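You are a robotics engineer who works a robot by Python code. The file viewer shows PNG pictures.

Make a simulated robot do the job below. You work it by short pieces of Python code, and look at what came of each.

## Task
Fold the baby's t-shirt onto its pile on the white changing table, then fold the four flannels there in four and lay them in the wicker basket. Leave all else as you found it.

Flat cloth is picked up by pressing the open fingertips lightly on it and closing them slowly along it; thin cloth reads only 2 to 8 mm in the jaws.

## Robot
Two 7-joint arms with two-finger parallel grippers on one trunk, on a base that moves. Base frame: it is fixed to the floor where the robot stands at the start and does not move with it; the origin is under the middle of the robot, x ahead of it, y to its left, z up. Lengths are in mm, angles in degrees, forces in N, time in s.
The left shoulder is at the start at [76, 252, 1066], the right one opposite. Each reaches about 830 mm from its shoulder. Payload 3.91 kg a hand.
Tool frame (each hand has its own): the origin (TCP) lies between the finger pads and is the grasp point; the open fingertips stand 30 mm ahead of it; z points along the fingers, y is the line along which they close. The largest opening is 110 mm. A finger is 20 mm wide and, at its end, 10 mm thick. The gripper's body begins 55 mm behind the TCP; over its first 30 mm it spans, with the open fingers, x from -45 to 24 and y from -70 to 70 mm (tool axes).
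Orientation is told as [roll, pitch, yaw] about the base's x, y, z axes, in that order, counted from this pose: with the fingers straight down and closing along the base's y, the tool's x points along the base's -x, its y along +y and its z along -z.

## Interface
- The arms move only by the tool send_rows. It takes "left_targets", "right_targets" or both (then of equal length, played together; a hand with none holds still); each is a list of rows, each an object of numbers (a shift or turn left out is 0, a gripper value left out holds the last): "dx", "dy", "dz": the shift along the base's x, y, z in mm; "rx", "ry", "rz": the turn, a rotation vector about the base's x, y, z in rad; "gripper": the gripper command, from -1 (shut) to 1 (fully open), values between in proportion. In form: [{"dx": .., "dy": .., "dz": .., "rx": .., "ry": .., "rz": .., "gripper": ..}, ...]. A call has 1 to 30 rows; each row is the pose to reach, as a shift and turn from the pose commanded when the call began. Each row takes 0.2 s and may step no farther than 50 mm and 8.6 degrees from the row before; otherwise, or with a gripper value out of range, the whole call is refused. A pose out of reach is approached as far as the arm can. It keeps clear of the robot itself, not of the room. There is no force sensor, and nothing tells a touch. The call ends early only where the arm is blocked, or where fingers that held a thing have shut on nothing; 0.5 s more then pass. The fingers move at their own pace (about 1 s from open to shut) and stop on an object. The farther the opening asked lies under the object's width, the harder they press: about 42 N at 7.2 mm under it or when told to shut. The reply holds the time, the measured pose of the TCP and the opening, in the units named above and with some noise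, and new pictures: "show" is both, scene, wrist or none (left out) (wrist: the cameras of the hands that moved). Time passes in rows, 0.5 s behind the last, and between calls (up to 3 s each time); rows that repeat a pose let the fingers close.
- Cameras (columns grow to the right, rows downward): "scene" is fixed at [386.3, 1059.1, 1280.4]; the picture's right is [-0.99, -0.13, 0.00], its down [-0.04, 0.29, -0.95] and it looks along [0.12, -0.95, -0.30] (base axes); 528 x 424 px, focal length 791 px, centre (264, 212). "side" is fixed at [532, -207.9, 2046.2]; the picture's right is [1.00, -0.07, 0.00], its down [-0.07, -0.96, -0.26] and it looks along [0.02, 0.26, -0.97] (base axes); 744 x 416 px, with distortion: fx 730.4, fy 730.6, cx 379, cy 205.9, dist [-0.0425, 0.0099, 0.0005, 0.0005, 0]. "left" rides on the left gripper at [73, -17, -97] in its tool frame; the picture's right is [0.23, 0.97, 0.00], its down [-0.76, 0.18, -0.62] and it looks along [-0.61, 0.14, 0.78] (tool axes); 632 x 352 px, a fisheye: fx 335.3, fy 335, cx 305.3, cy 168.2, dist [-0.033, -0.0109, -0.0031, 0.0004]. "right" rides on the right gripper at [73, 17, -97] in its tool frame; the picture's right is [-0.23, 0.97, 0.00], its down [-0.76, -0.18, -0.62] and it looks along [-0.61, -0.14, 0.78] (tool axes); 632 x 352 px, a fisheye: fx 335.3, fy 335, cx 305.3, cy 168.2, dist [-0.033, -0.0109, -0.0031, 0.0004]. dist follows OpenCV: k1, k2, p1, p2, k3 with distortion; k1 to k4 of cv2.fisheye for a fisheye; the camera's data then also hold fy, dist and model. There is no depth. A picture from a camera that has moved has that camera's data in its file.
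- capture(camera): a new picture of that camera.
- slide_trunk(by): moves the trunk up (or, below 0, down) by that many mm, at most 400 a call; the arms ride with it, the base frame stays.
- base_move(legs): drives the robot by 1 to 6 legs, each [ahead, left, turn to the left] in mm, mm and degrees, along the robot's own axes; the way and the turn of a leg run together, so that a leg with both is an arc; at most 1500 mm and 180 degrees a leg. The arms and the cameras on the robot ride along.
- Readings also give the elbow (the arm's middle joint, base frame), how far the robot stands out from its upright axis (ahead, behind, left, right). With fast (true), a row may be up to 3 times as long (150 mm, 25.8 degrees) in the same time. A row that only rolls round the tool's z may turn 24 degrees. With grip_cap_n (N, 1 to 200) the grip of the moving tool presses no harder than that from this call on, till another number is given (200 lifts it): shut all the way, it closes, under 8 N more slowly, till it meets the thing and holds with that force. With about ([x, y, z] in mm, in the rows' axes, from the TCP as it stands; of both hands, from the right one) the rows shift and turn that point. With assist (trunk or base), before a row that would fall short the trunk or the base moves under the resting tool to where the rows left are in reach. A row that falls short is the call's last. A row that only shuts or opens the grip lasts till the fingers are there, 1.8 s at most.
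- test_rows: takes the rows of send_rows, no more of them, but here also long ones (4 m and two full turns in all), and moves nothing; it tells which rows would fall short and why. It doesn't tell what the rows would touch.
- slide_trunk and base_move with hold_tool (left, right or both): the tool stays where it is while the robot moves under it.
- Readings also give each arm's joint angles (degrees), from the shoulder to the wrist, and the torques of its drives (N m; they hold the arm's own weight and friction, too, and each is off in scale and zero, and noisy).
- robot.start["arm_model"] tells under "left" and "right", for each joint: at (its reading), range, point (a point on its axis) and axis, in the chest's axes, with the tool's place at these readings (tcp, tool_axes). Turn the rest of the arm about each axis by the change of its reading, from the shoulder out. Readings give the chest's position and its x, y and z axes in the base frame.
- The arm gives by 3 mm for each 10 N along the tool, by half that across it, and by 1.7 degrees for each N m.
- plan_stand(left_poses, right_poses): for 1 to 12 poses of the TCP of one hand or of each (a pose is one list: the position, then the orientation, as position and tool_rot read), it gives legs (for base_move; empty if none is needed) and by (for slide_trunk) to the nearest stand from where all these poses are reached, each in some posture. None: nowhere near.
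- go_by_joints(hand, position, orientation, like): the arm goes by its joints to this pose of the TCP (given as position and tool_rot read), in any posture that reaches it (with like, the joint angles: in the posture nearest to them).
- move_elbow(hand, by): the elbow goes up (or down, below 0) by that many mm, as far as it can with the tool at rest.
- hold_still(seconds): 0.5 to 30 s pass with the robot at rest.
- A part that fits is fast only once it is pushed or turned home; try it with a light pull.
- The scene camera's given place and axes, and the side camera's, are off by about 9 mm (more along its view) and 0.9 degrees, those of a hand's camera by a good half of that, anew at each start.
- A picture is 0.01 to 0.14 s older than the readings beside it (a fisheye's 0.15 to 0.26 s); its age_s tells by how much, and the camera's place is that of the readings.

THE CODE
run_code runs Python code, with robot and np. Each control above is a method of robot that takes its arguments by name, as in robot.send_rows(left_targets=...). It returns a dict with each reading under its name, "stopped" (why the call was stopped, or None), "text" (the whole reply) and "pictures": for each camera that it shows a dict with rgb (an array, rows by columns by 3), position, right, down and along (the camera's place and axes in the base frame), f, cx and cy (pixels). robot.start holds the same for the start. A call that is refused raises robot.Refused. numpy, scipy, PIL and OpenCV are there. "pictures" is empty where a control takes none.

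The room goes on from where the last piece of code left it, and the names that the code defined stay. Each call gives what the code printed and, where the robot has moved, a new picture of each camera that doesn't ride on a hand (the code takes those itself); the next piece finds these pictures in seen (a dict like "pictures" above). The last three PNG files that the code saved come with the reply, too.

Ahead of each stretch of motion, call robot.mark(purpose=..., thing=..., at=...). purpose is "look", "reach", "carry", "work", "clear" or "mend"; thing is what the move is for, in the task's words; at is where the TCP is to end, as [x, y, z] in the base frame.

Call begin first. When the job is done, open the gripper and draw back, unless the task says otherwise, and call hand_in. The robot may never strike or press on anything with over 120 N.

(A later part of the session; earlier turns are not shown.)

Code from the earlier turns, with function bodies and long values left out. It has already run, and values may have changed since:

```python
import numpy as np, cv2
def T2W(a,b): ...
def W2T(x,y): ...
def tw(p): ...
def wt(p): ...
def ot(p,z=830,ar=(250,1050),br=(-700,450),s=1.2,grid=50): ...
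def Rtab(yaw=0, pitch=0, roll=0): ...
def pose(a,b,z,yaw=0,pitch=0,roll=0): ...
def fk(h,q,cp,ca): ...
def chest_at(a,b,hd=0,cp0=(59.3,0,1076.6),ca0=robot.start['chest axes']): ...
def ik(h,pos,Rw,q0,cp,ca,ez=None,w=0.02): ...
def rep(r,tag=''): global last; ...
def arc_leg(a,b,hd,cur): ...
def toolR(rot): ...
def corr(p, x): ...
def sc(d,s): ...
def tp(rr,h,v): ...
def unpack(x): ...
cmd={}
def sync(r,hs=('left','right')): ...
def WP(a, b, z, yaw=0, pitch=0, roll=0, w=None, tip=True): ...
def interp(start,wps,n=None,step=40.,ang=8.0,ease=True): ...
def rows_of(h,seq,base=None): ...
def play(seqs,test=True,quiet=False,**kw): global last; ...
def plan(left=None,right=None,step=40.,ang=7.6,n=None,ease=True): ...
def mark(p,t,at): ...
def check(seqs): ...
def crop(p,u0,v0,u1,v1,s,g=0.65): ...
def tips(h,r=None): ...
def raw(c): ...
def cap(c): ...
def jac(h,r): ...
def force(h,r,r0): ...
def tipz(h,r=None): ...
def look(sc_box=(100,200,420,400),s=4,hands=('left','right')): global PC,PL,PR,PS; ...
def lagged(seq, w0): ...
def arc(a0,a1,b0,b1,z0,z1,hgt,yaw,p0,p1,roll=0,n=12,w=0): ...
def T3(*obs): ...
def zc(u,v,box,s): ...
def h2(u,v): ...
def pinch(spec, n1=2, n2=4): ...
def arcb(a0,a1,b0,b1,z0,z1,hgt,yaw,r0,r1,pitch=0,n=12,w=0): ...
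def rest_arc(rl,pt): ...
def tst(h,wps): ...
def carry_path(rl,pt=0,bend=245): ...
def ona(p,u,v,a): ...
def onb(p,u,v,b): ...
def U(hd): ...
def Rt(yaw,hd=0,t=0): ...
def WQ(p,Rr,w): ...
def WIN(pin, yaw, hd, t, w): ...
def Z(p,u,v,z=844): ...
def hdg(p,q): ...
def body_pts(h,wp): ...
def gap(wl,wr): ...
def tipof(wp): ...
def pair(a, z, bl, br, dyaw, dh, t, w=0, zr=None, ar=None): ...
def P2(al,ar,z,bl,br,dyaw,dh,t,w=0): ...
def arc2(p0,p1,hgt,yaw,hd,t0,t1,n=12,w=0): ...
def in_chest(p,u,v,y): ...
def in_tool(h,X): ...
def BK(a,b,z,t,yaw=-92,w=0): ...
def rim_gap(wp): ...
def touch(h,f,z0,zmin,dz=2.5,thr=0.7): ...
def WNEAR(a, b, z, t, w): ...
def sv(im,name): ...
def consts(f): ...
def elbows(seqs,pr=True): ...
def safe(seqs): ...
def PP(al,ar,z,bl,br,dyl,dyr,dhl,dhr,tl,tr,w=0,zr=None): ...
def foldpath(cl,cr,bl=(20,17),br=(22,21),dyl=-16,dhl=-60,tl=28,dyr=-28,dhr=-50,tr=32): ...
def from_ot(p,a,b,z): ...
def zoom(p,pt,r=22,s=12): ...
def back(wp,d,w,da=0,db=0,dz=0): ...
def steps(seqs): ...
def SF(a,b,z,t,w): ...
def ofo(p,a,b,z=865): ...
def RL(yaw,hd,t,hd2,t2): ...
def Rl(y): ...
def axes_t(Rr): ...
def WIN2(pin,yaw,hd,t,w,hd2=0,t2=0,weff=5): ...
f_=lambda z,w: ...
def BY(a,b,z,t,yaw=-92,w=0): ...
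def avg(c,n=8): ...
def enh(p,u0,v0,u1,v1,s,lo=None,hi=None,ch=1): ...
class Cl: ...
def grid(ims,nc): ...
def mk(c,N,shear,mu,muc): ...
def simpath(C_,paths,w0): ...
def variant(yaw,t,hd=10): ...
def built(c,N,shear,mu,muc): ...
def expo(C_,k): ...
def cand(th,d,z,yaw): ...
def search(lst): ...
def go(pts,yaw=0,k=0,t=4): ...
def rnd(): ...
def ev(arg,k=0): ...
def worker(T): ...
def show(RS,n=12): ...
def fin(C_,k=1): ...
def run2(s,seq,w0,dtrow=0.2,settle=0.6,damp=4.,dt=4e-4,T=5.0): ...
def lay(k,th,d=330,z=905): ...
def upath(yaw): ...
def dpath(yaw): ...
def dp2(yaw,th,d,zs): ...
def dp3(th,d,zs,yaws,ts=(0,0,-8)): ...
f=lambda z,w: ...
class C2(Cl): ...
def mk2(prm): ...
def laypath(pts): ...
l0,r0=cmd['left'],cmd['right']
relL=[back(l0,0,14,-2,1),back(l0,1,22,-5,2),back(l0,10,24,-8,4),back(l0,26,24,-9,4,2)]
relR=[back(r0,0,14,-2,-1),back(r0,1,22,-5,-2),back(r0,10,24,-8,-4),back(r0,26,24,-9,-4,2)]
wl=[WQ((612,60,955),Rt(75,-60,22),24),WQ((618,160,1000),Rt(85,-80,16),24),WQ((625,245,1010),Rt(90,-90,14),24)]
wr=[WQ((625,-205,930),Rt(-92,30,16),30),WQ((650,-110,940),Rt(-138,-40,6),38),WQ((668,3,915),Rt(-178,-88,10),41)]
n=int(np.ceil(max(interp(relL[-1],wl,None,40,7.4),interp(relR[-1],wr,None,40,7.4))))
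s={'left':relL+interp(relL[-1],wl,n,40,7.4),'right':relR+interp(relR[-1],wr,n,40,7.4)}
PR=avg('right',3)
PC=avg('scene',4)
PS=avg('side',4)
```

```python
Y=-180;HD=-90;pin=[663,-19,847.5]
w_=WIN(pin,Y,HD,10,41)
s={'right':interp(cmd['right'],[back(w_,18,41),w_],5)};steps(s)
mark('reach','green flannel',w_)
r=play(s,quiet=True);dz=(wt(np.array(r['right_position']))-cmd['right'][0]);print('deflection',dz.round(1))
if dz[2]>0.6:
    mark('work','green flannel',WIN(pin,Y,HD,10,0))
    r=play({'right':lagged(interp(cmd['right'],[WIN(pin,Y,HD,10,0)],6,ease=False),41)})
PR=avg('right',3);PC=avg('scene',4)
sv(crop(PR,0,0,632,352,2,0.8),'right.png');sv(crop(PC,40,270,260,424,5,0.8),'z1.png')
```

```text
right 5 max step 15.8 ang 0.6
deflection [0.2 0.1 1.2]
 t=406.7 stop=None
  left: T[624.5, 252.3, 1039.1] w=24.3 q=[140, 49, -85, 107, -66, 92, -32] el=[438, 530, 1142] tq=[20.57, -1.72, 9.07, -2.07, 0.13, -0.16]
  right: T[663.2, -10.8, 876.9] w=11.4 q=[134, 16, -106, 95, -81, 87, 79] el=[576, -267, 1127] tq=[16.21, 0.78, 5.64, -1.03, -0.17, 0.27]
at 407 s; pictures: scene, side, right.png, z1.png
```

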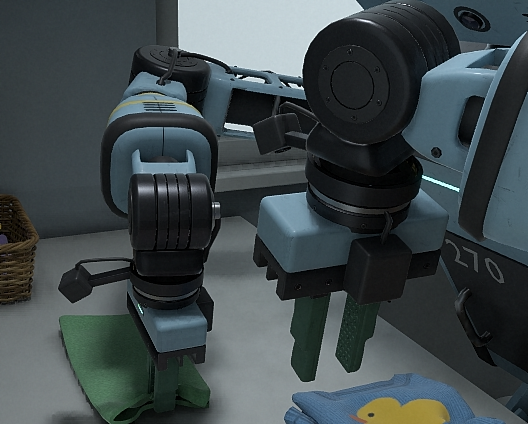

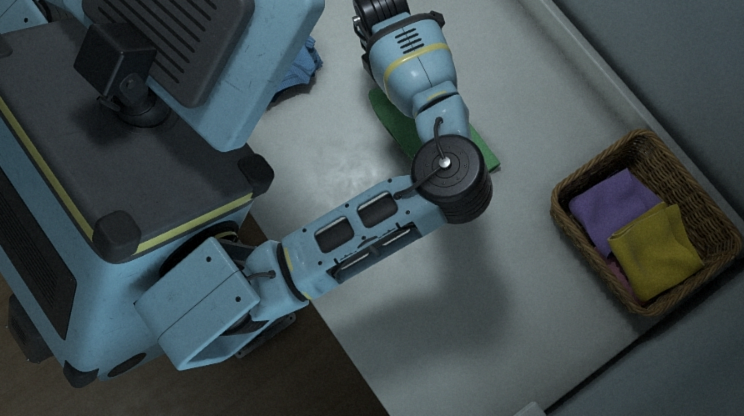

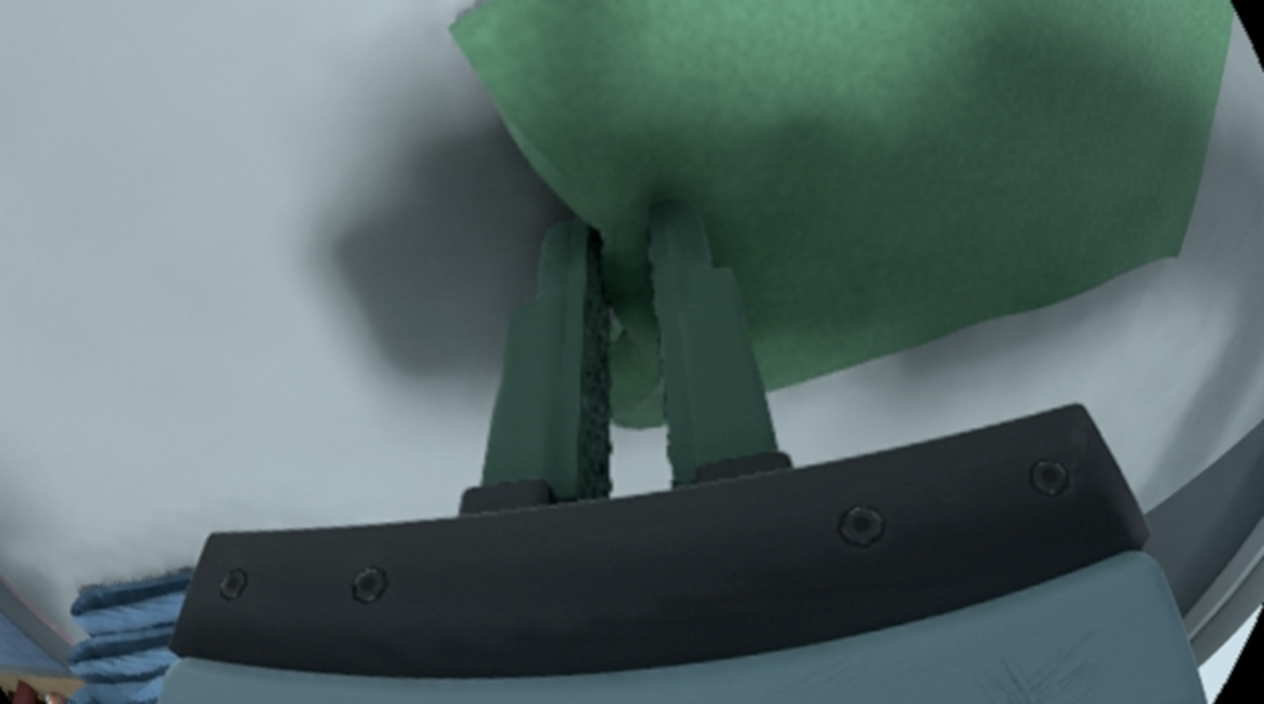

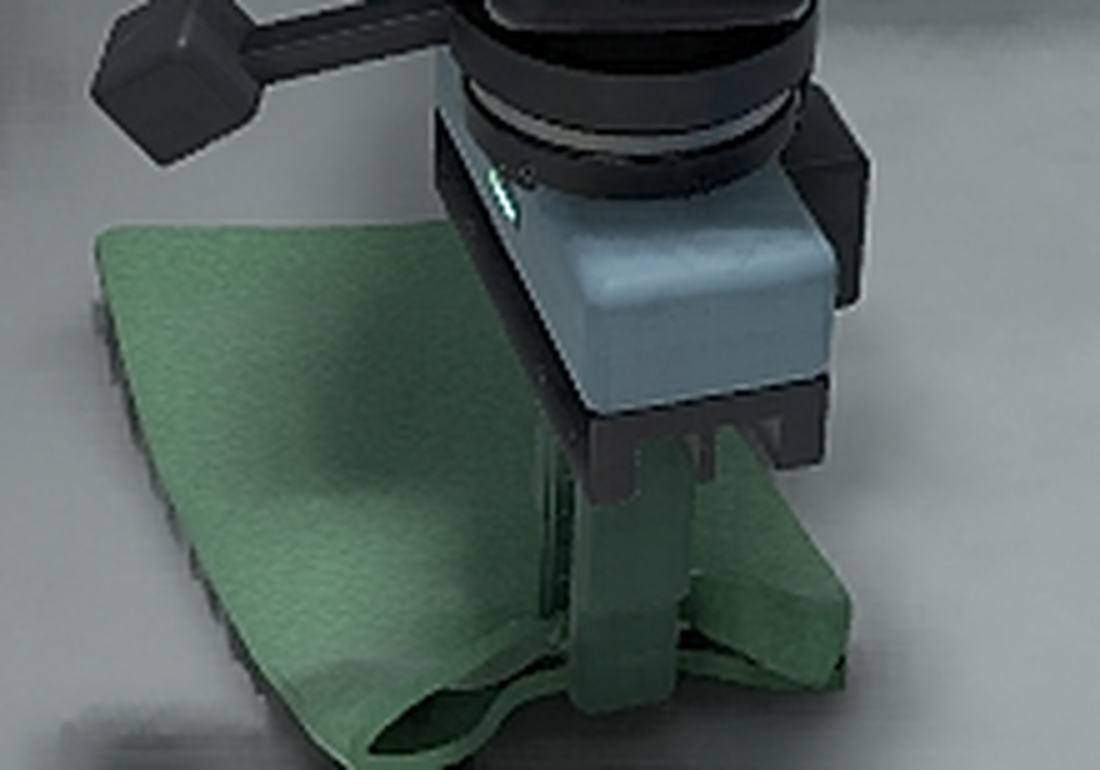

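```python
p0=tipof(cmd['right']);print(p0.round(1))
A_=arc2(p0,(664,-207,872),78,Y,HD,10,-27,14)
s={'right':A_};steps(s);safe(s);check(s)
mark('work','green flannel',A_[-1]);play(s)
PR=avg('right',3);PC=avg('scene',4);PS=avg('side',3)
sv(crop(PR,0,0,632,352,2,0.8),'right.png');sv(crop(PC,30,270,200,400,7,0.8),'z1.png');sv(ot(PS,850,(560,780),(-280,40),3.2),'z2.png')
```

```text
[663.  -16.5 847.1]
right 14 max step 22.8 ang 2.6
right 14 err 0.0 q [127, 67, -96, 109, -68, 70, 41] elbow b -503.0 -281.0 z 1077.0 end [ 426. -503. 1077.]
every row is in reach
 t=410.0 stop=None
  left: T[624.5, 252.4, 1039.1] w=24.3 q=[140, 50, -85, 107, -66, 92, -32] el=[439, 530, 1141] tq=[20.86, -2.51, 9.53, -1.99, 0.07, -0.16]
  right: T[664.8, -220.7, 898.2] w=11.4 q=[127, 66, -96, 109, -69, 70, 41] el=[426, -503, 1077] tq=[12.52, -1.26, 7.23, -0.03, 0.27, -0.38]
at 410 s; pictures: scene, side, right.png, z1.png, z2.png
```

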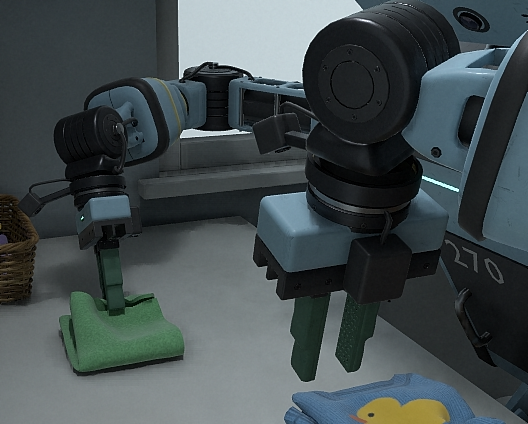

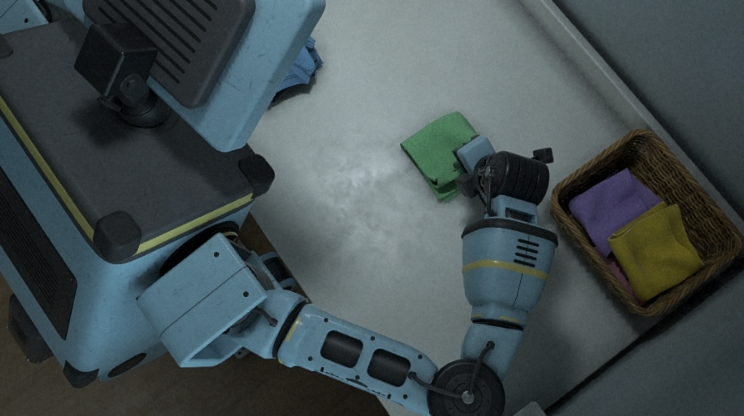

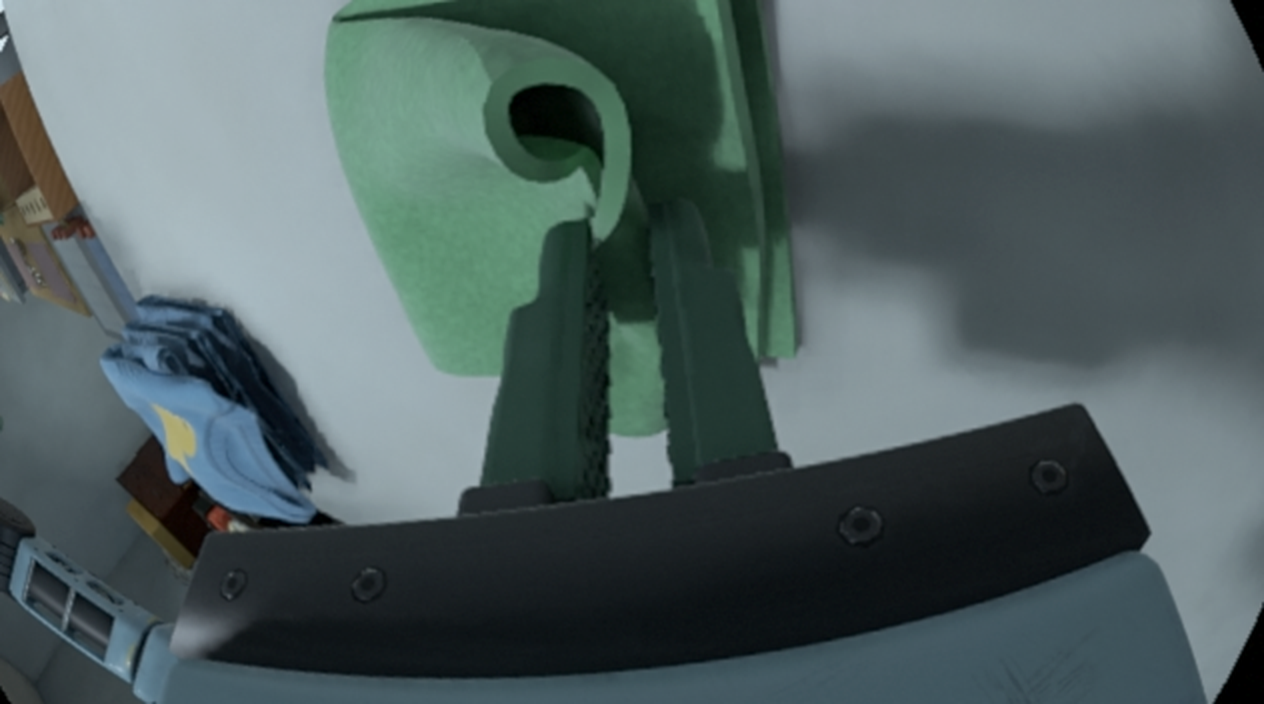

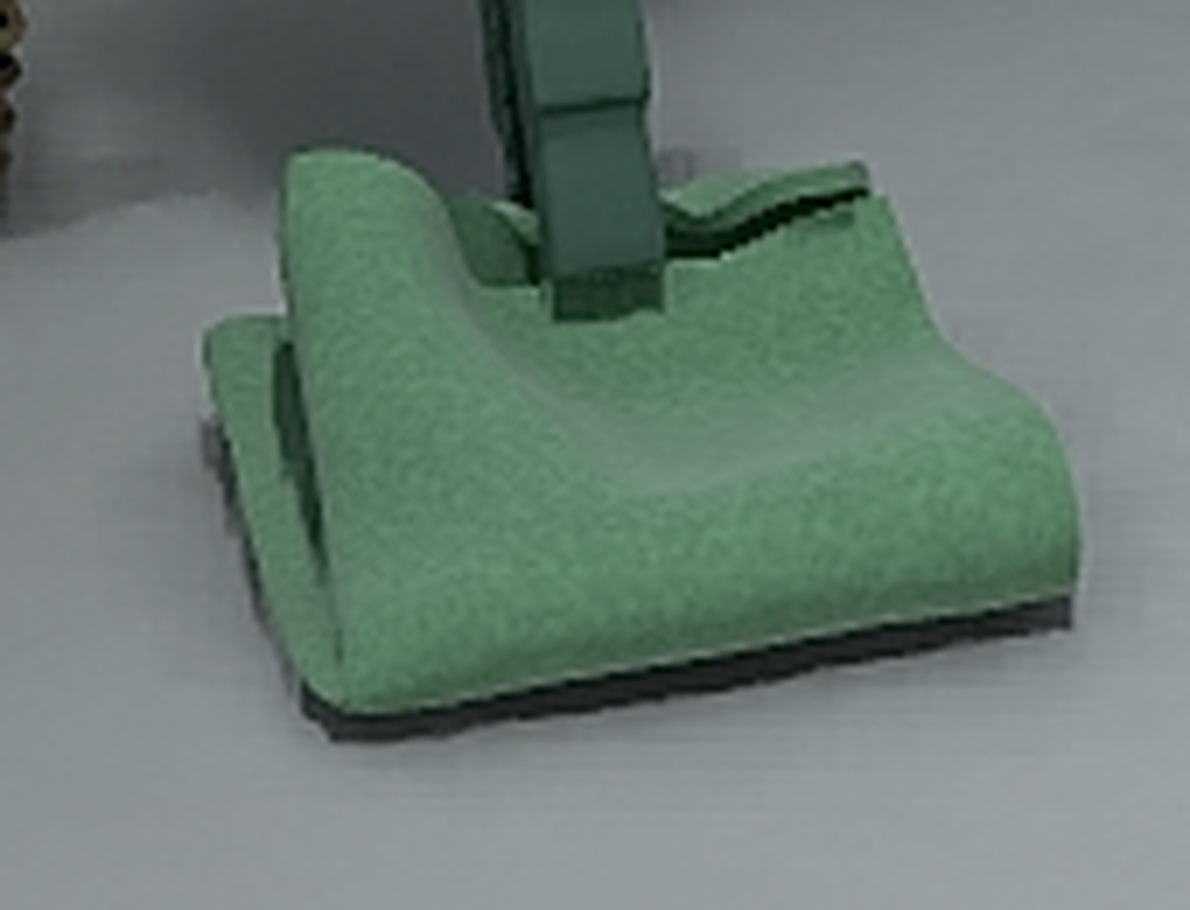

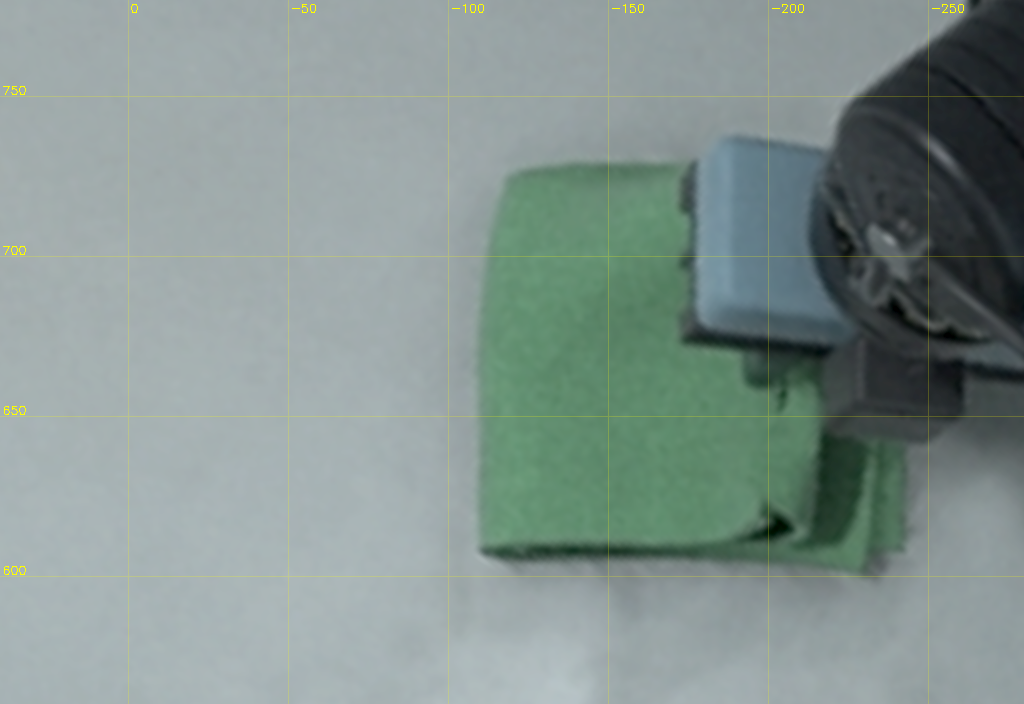

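```python
b0=-213
rows=[(2,872,-27,0),(-1,873,-27,0),(-2,874,-27,18),(-5,875,-27,24),(-12,876,-26,25),(-25,874,-23,24),(-39,870,-19,24),(-52,867,-15,24),(-62,868,-11,26),(-66,884,-7,34),(-54,912,-2,44),(-24,932,3,52),(16,938,8,58),(54,932,11,60),(78,922,12,60)]
s={'right':[SF(664,b0+db,z,t,w) for db,z,t,w in rows]};steps(s);safe(s)
mark('work','green flannel',s['right'][8]);play(s)
PR=avg('right',3);PC=avg('scene',4);PS=avg('side',3)
sv(crop(PR,0,0,632,352,2,0.8),'right.png');sv(crop(PC,30,270,200,400,7,0.8),'z1.png');sv(ot(PS,850,(560,780),(-280,40),3.2),'z2.png')
```

```text
right 15 max step 43.0 ang 5.0
 t=413.5 stop=None
  left: T[624.4, 252.1, 1039.2] w=24.3 q=[140, 50, -85, 107, -66, 92, -32] el=[439, 530, 1142] tq=[20.28, -1.39, 9.48, -1.84, 0.07, -0.2]
  right: T[664.5, -128.4, 950.5] w=61.2 q=[139, 35, -99, 105, -80, 98, 71] el=[538, -370, 1146] tq=[15.89, -0.31, 7.15, -1.32, -0.13, 0.07]
at 414 s; pictures: scene, side, right.png, z1.png, z2.png
```

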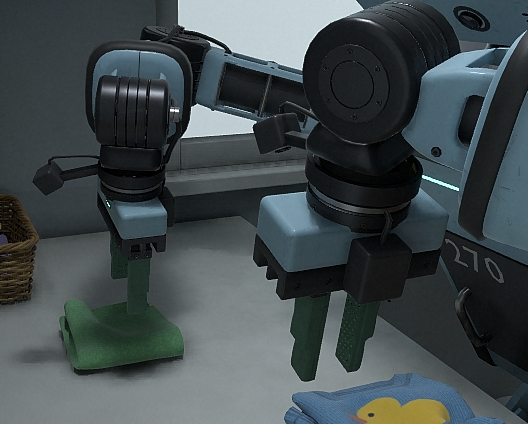

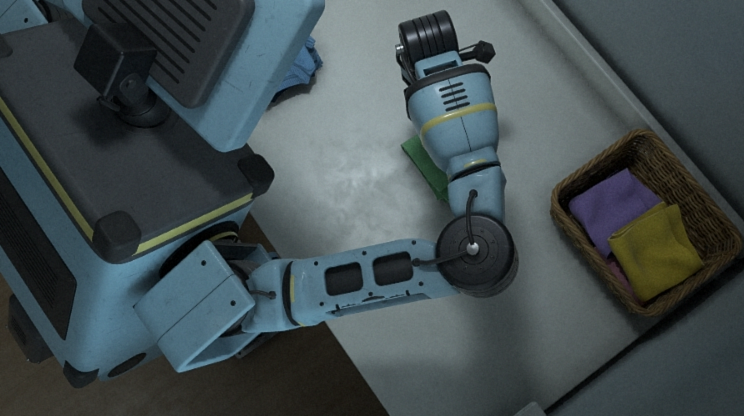

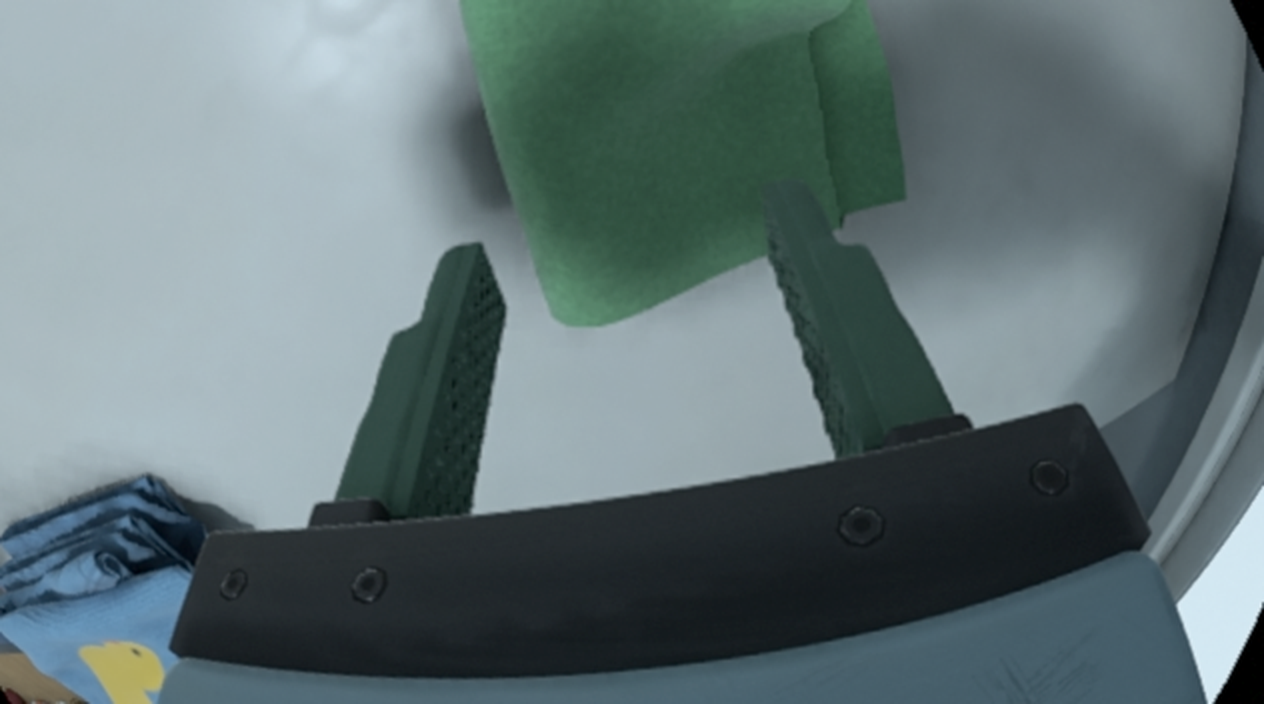

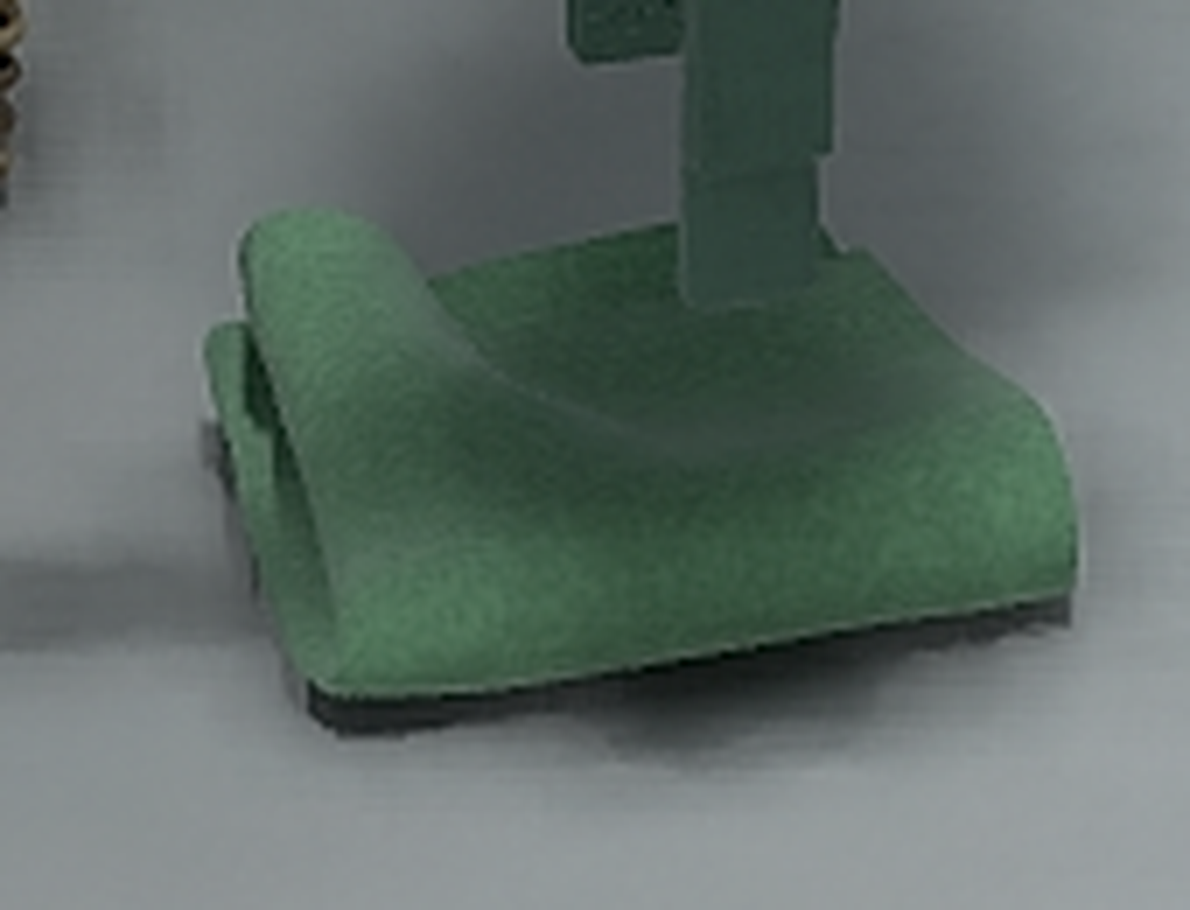

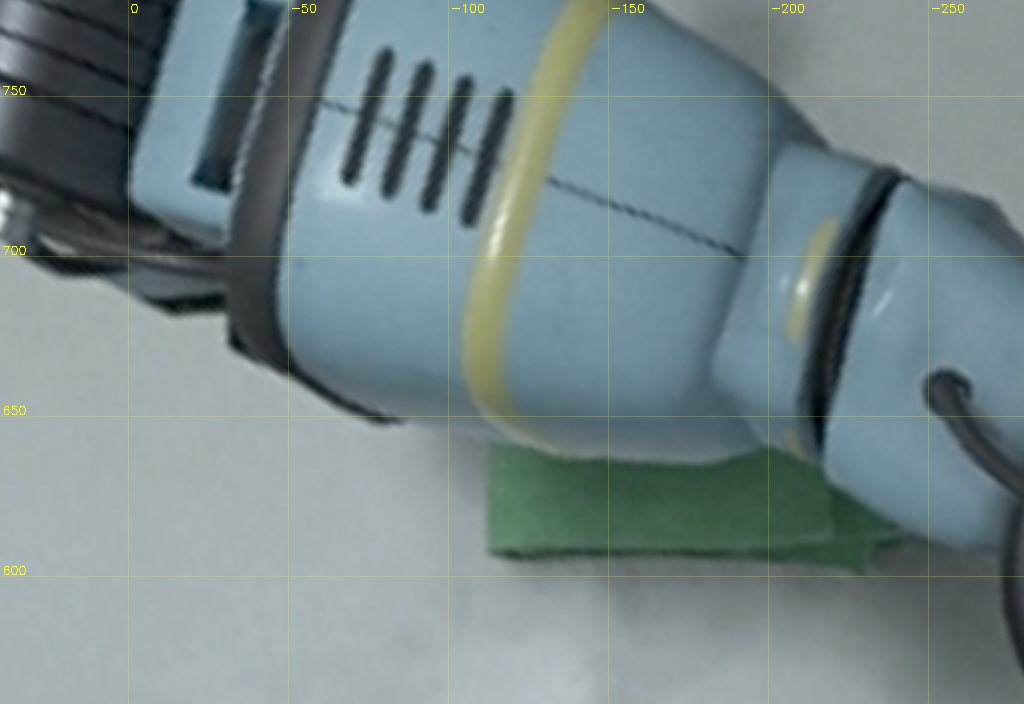

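```python
for uv,z in [((841,228),859),((906,198),854),((868,5),854),((810,35),859),((550,310),856),((505,170),856),((463,8),856),((585,326),865)]: print(uv,Z(PR,*uv,z).round(1))
sv(ot(PS,890,(700,970),(-610,-310),3.2),'z2.png')
```

```text
(841, 228) [ 608.3 -217.3  859. ]
(906, 198) [ 609.4 -249.9  854. ]
(868, 5) [ 687.7 -238.3  854. ]
(810, 35) [ 682.3 -212.4  859. ]
(550, 310) [ 610.4 -108.4  856. ]
(505, 170) [ 664.6 -110.   856. ]
(463, 8) [ 716.6 -113.6  856. ]
(585, 326) [ 605.9 -118.2  865. ]
at 414 s; pictures: z2.png
```

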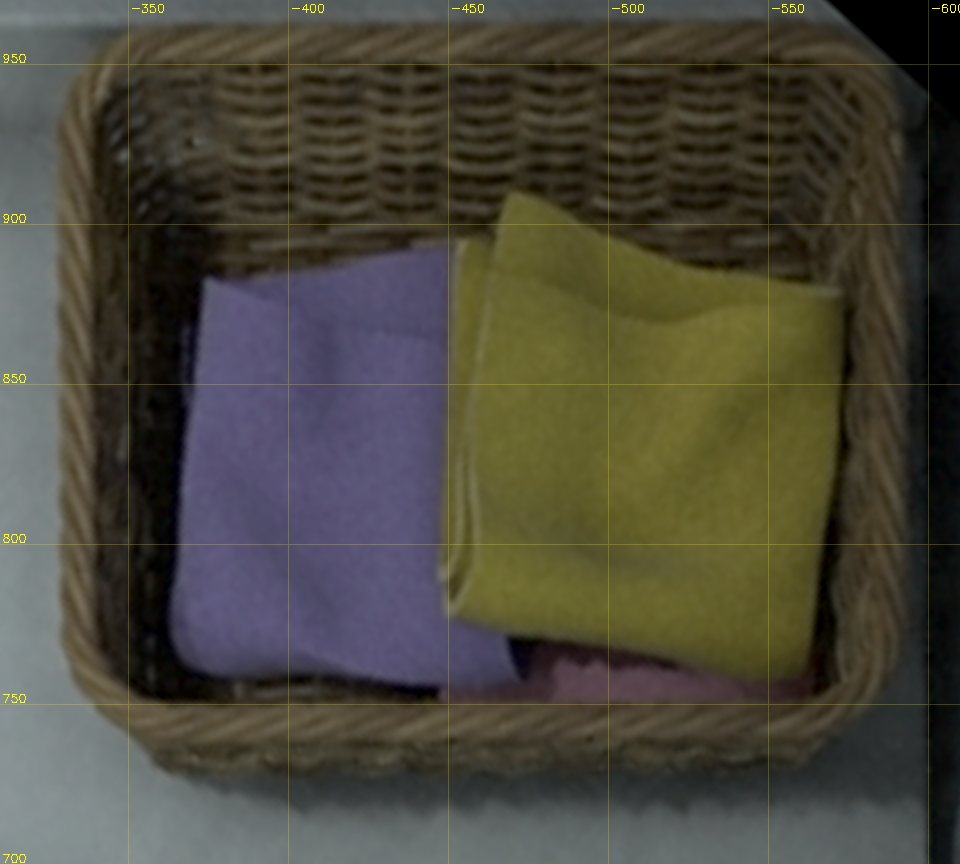

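```python
Y=-182;HD=-92;pin=[665,-157,855.5]
w_=WIN(pin,Y,HD,13,60)
s={'right':interp(cmd['right'],[back(w_,20,60),w_],5)};steps(s)
mark('reach','green flannel',w_)
r=play(s,quiet=True);dz=(wt(np.array(r['right_position']))-cmd['right'][0]);print('deflection',dz.round(1))
seq=[WIN(pin,Y,HD,t,w) for w,t in [(56,12.8),(50,14),(43,15.8),(36,18.3),(29,21.8),(22,26),(16,29)]]
e=WIN(pin,Y,HD,30,12);e[2]=0;seq+=[e,list(e)]
s={'right':lagged(seq,60)};steps(s)
if dz[2]>-1.0:
    r=play(s)
PR=avg('right',3);PC=avg('scene',4)
sv(crop(PR,0,0,632,352,2,0.8),'right.png');sv(crop(PC,30,270,200,400,7,0.8),'z1.png')
```

```text
right 5 max step 16.4 ang 0.7
deflection [0.4 0.2 0.4]
right 10 max step 2.7 ang 4.2
 t=417.9 stop=None
  left: T[624.5, 252.4, 1039.1] w=24.3 q=[140, 49, -85, 107, -66, 92, -32] el=[438, 530, 1141] tq=[20.43, -1.77, 9.4, -1.98, 0.07, -0.17]
  right: T[666.0, -136.4, 878.9] w=9.1 q=[136, 25, -112, 101, -87, 101, 77] el=[563, -318, 1132] tq=[16.49, 0.46, 6.25, -0.77, -0.14, 0.4]
at 418 s; pictures: scene, side, right.png, z1.png
```

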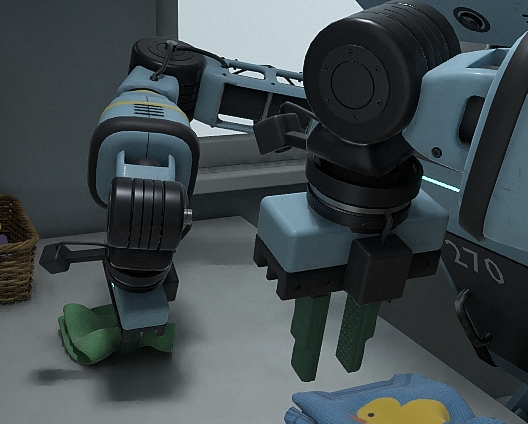

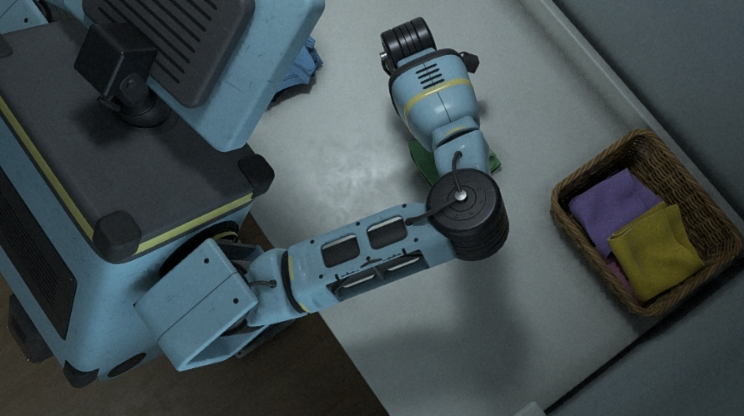

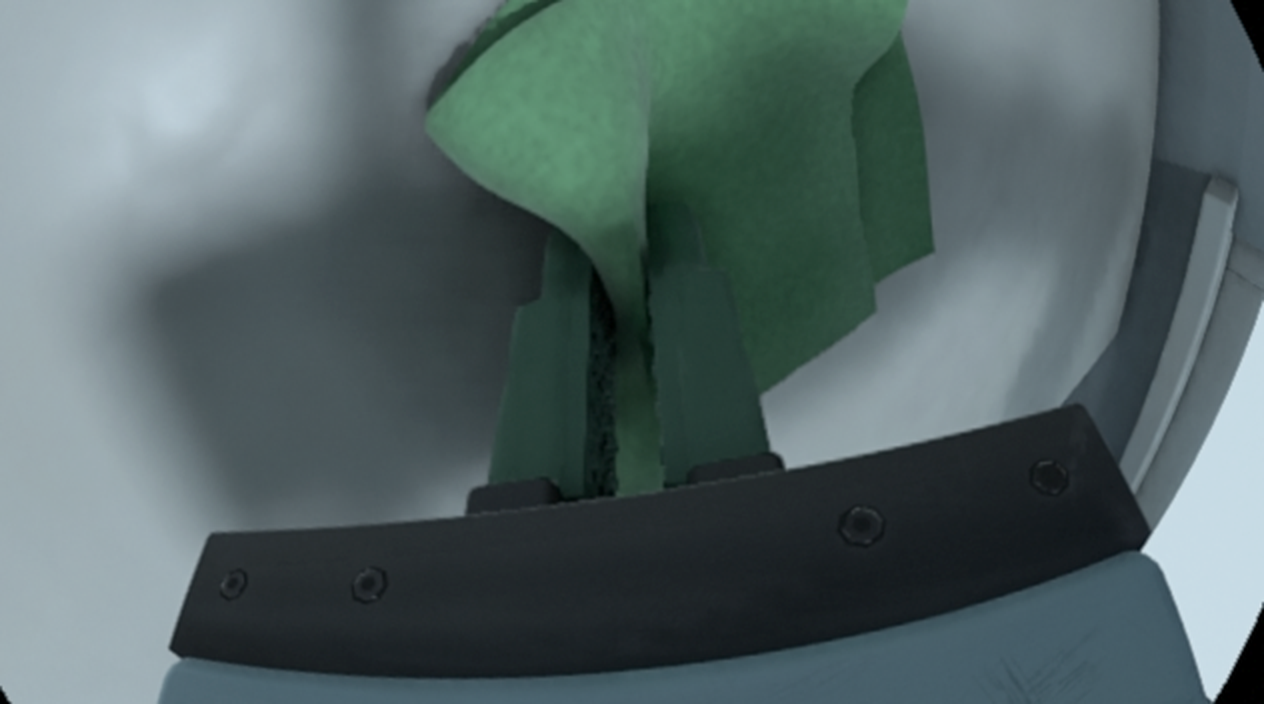

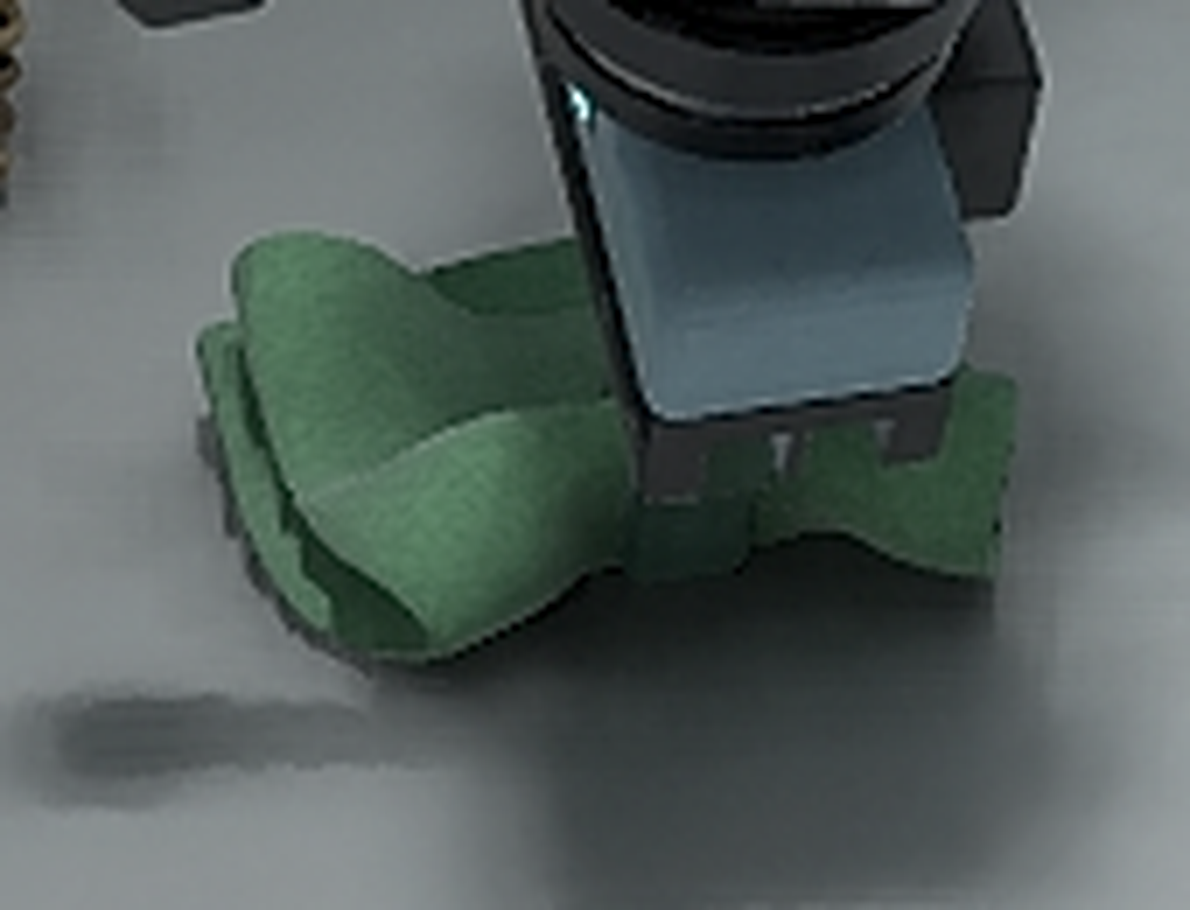

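```python
wps=[BY(668,-178,935,30,-177),BY(722,-268,1035,33,-146),BY(812,-372,1060,41,-112),BY(880,-413,1042,48,-92)]
s=plan(right=wps,step=34.,ang=7.0);steps(s);safe(s);check(s);print([rim_gap(w) for w in s['right']])
mark('carry','green flannel',BY(798,-413,901,18));play(s)
PR=avg('right',3);PC=avg('scene',3);PS=avg('side',3);PL=cap('left')
sv(crop(PR,0,0,632,352,2,0.8),'right.png');sv(ot(PS,890,(700,1020),(-610,-290),2.8),'z2.png')
```

```text
right 16 max step 35.4 ang 7.3
right 16 err 0.0 q [149, 64, -107, 84, -101, 55, -61] elbow b -495.0 -326.0 z 1136.0 end [ 425. -494. 1136.]
every row is in reach
[92, 92, 92, 96, 106, 119, 129, 123, 113, 113, 117, 119, 121, 121, 119, 117]
 t=421.7 stop=None
  left: T[624.5, 252.5, 1039.1] w=24.3 q=[140, 49, -85, 107, -66, 92, -32] el=[438, 530, 1141] tq=[20.23, -2.35, 9.22, -2.06, 0.17, -0.18]
  right: T[857.7, -411.8, 1061.8] w=8.7 q=[142, 64, -97, 84, -104, 59, -61] el=[429, -496, 1120] tq=[14.27, -4.29, 8.1, 0.03, -0.5, -0.95]
at 422 s; pictures: scene, side, right.png, z2.png
```

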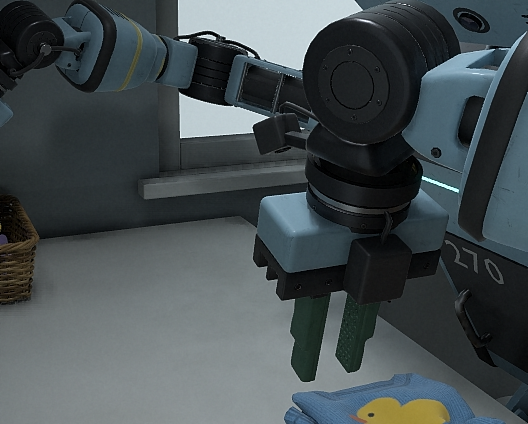

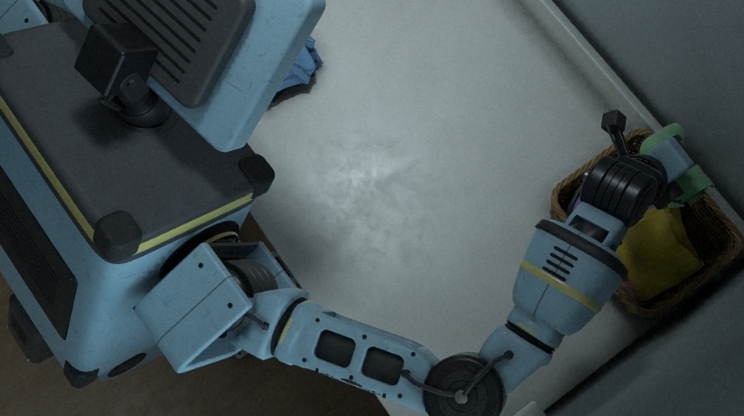

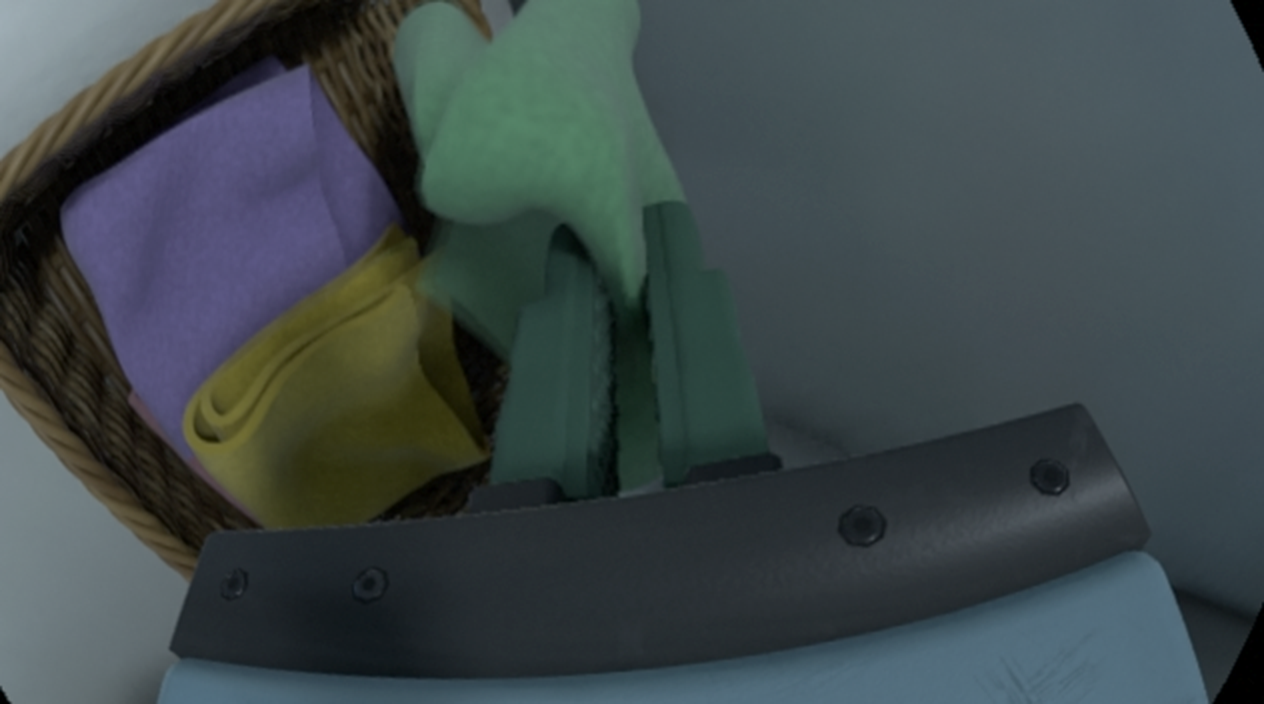

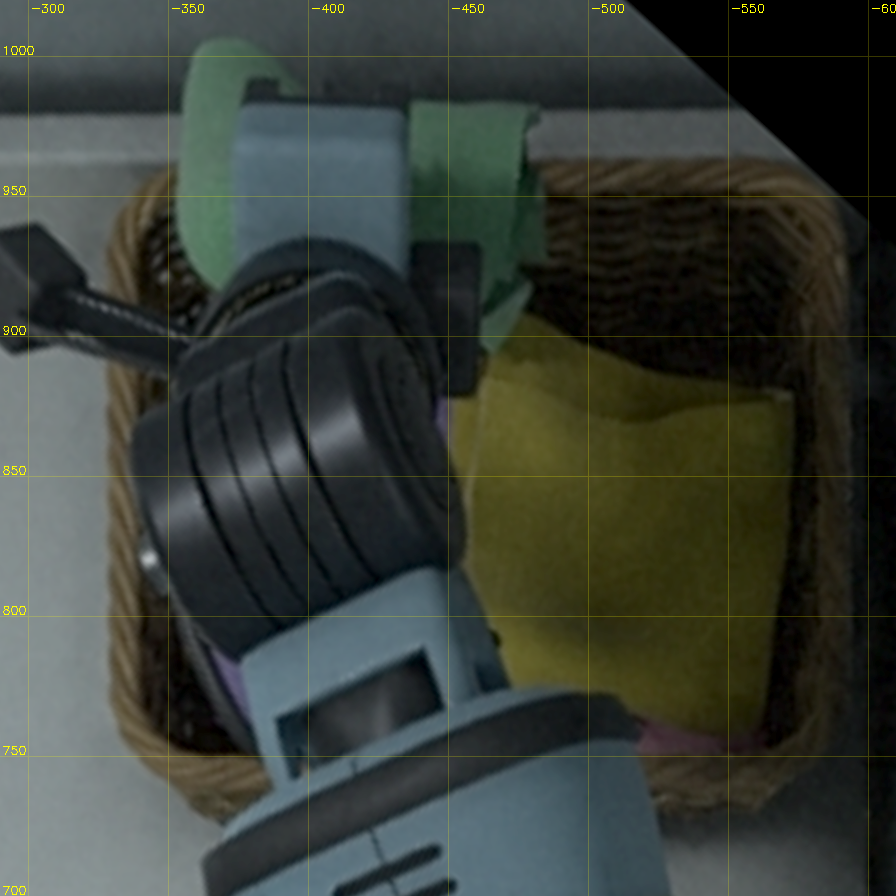

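```python
PR=avg('right',8);PS=avg('side',8)
sv(enh(PR,20,0,360,270,4,5,130),'right.png');sv(enh(PS,590,100,744,280,7,5,110),'z2.png')
```

```text
at 422 s; pictures: right.png, z2.png
```

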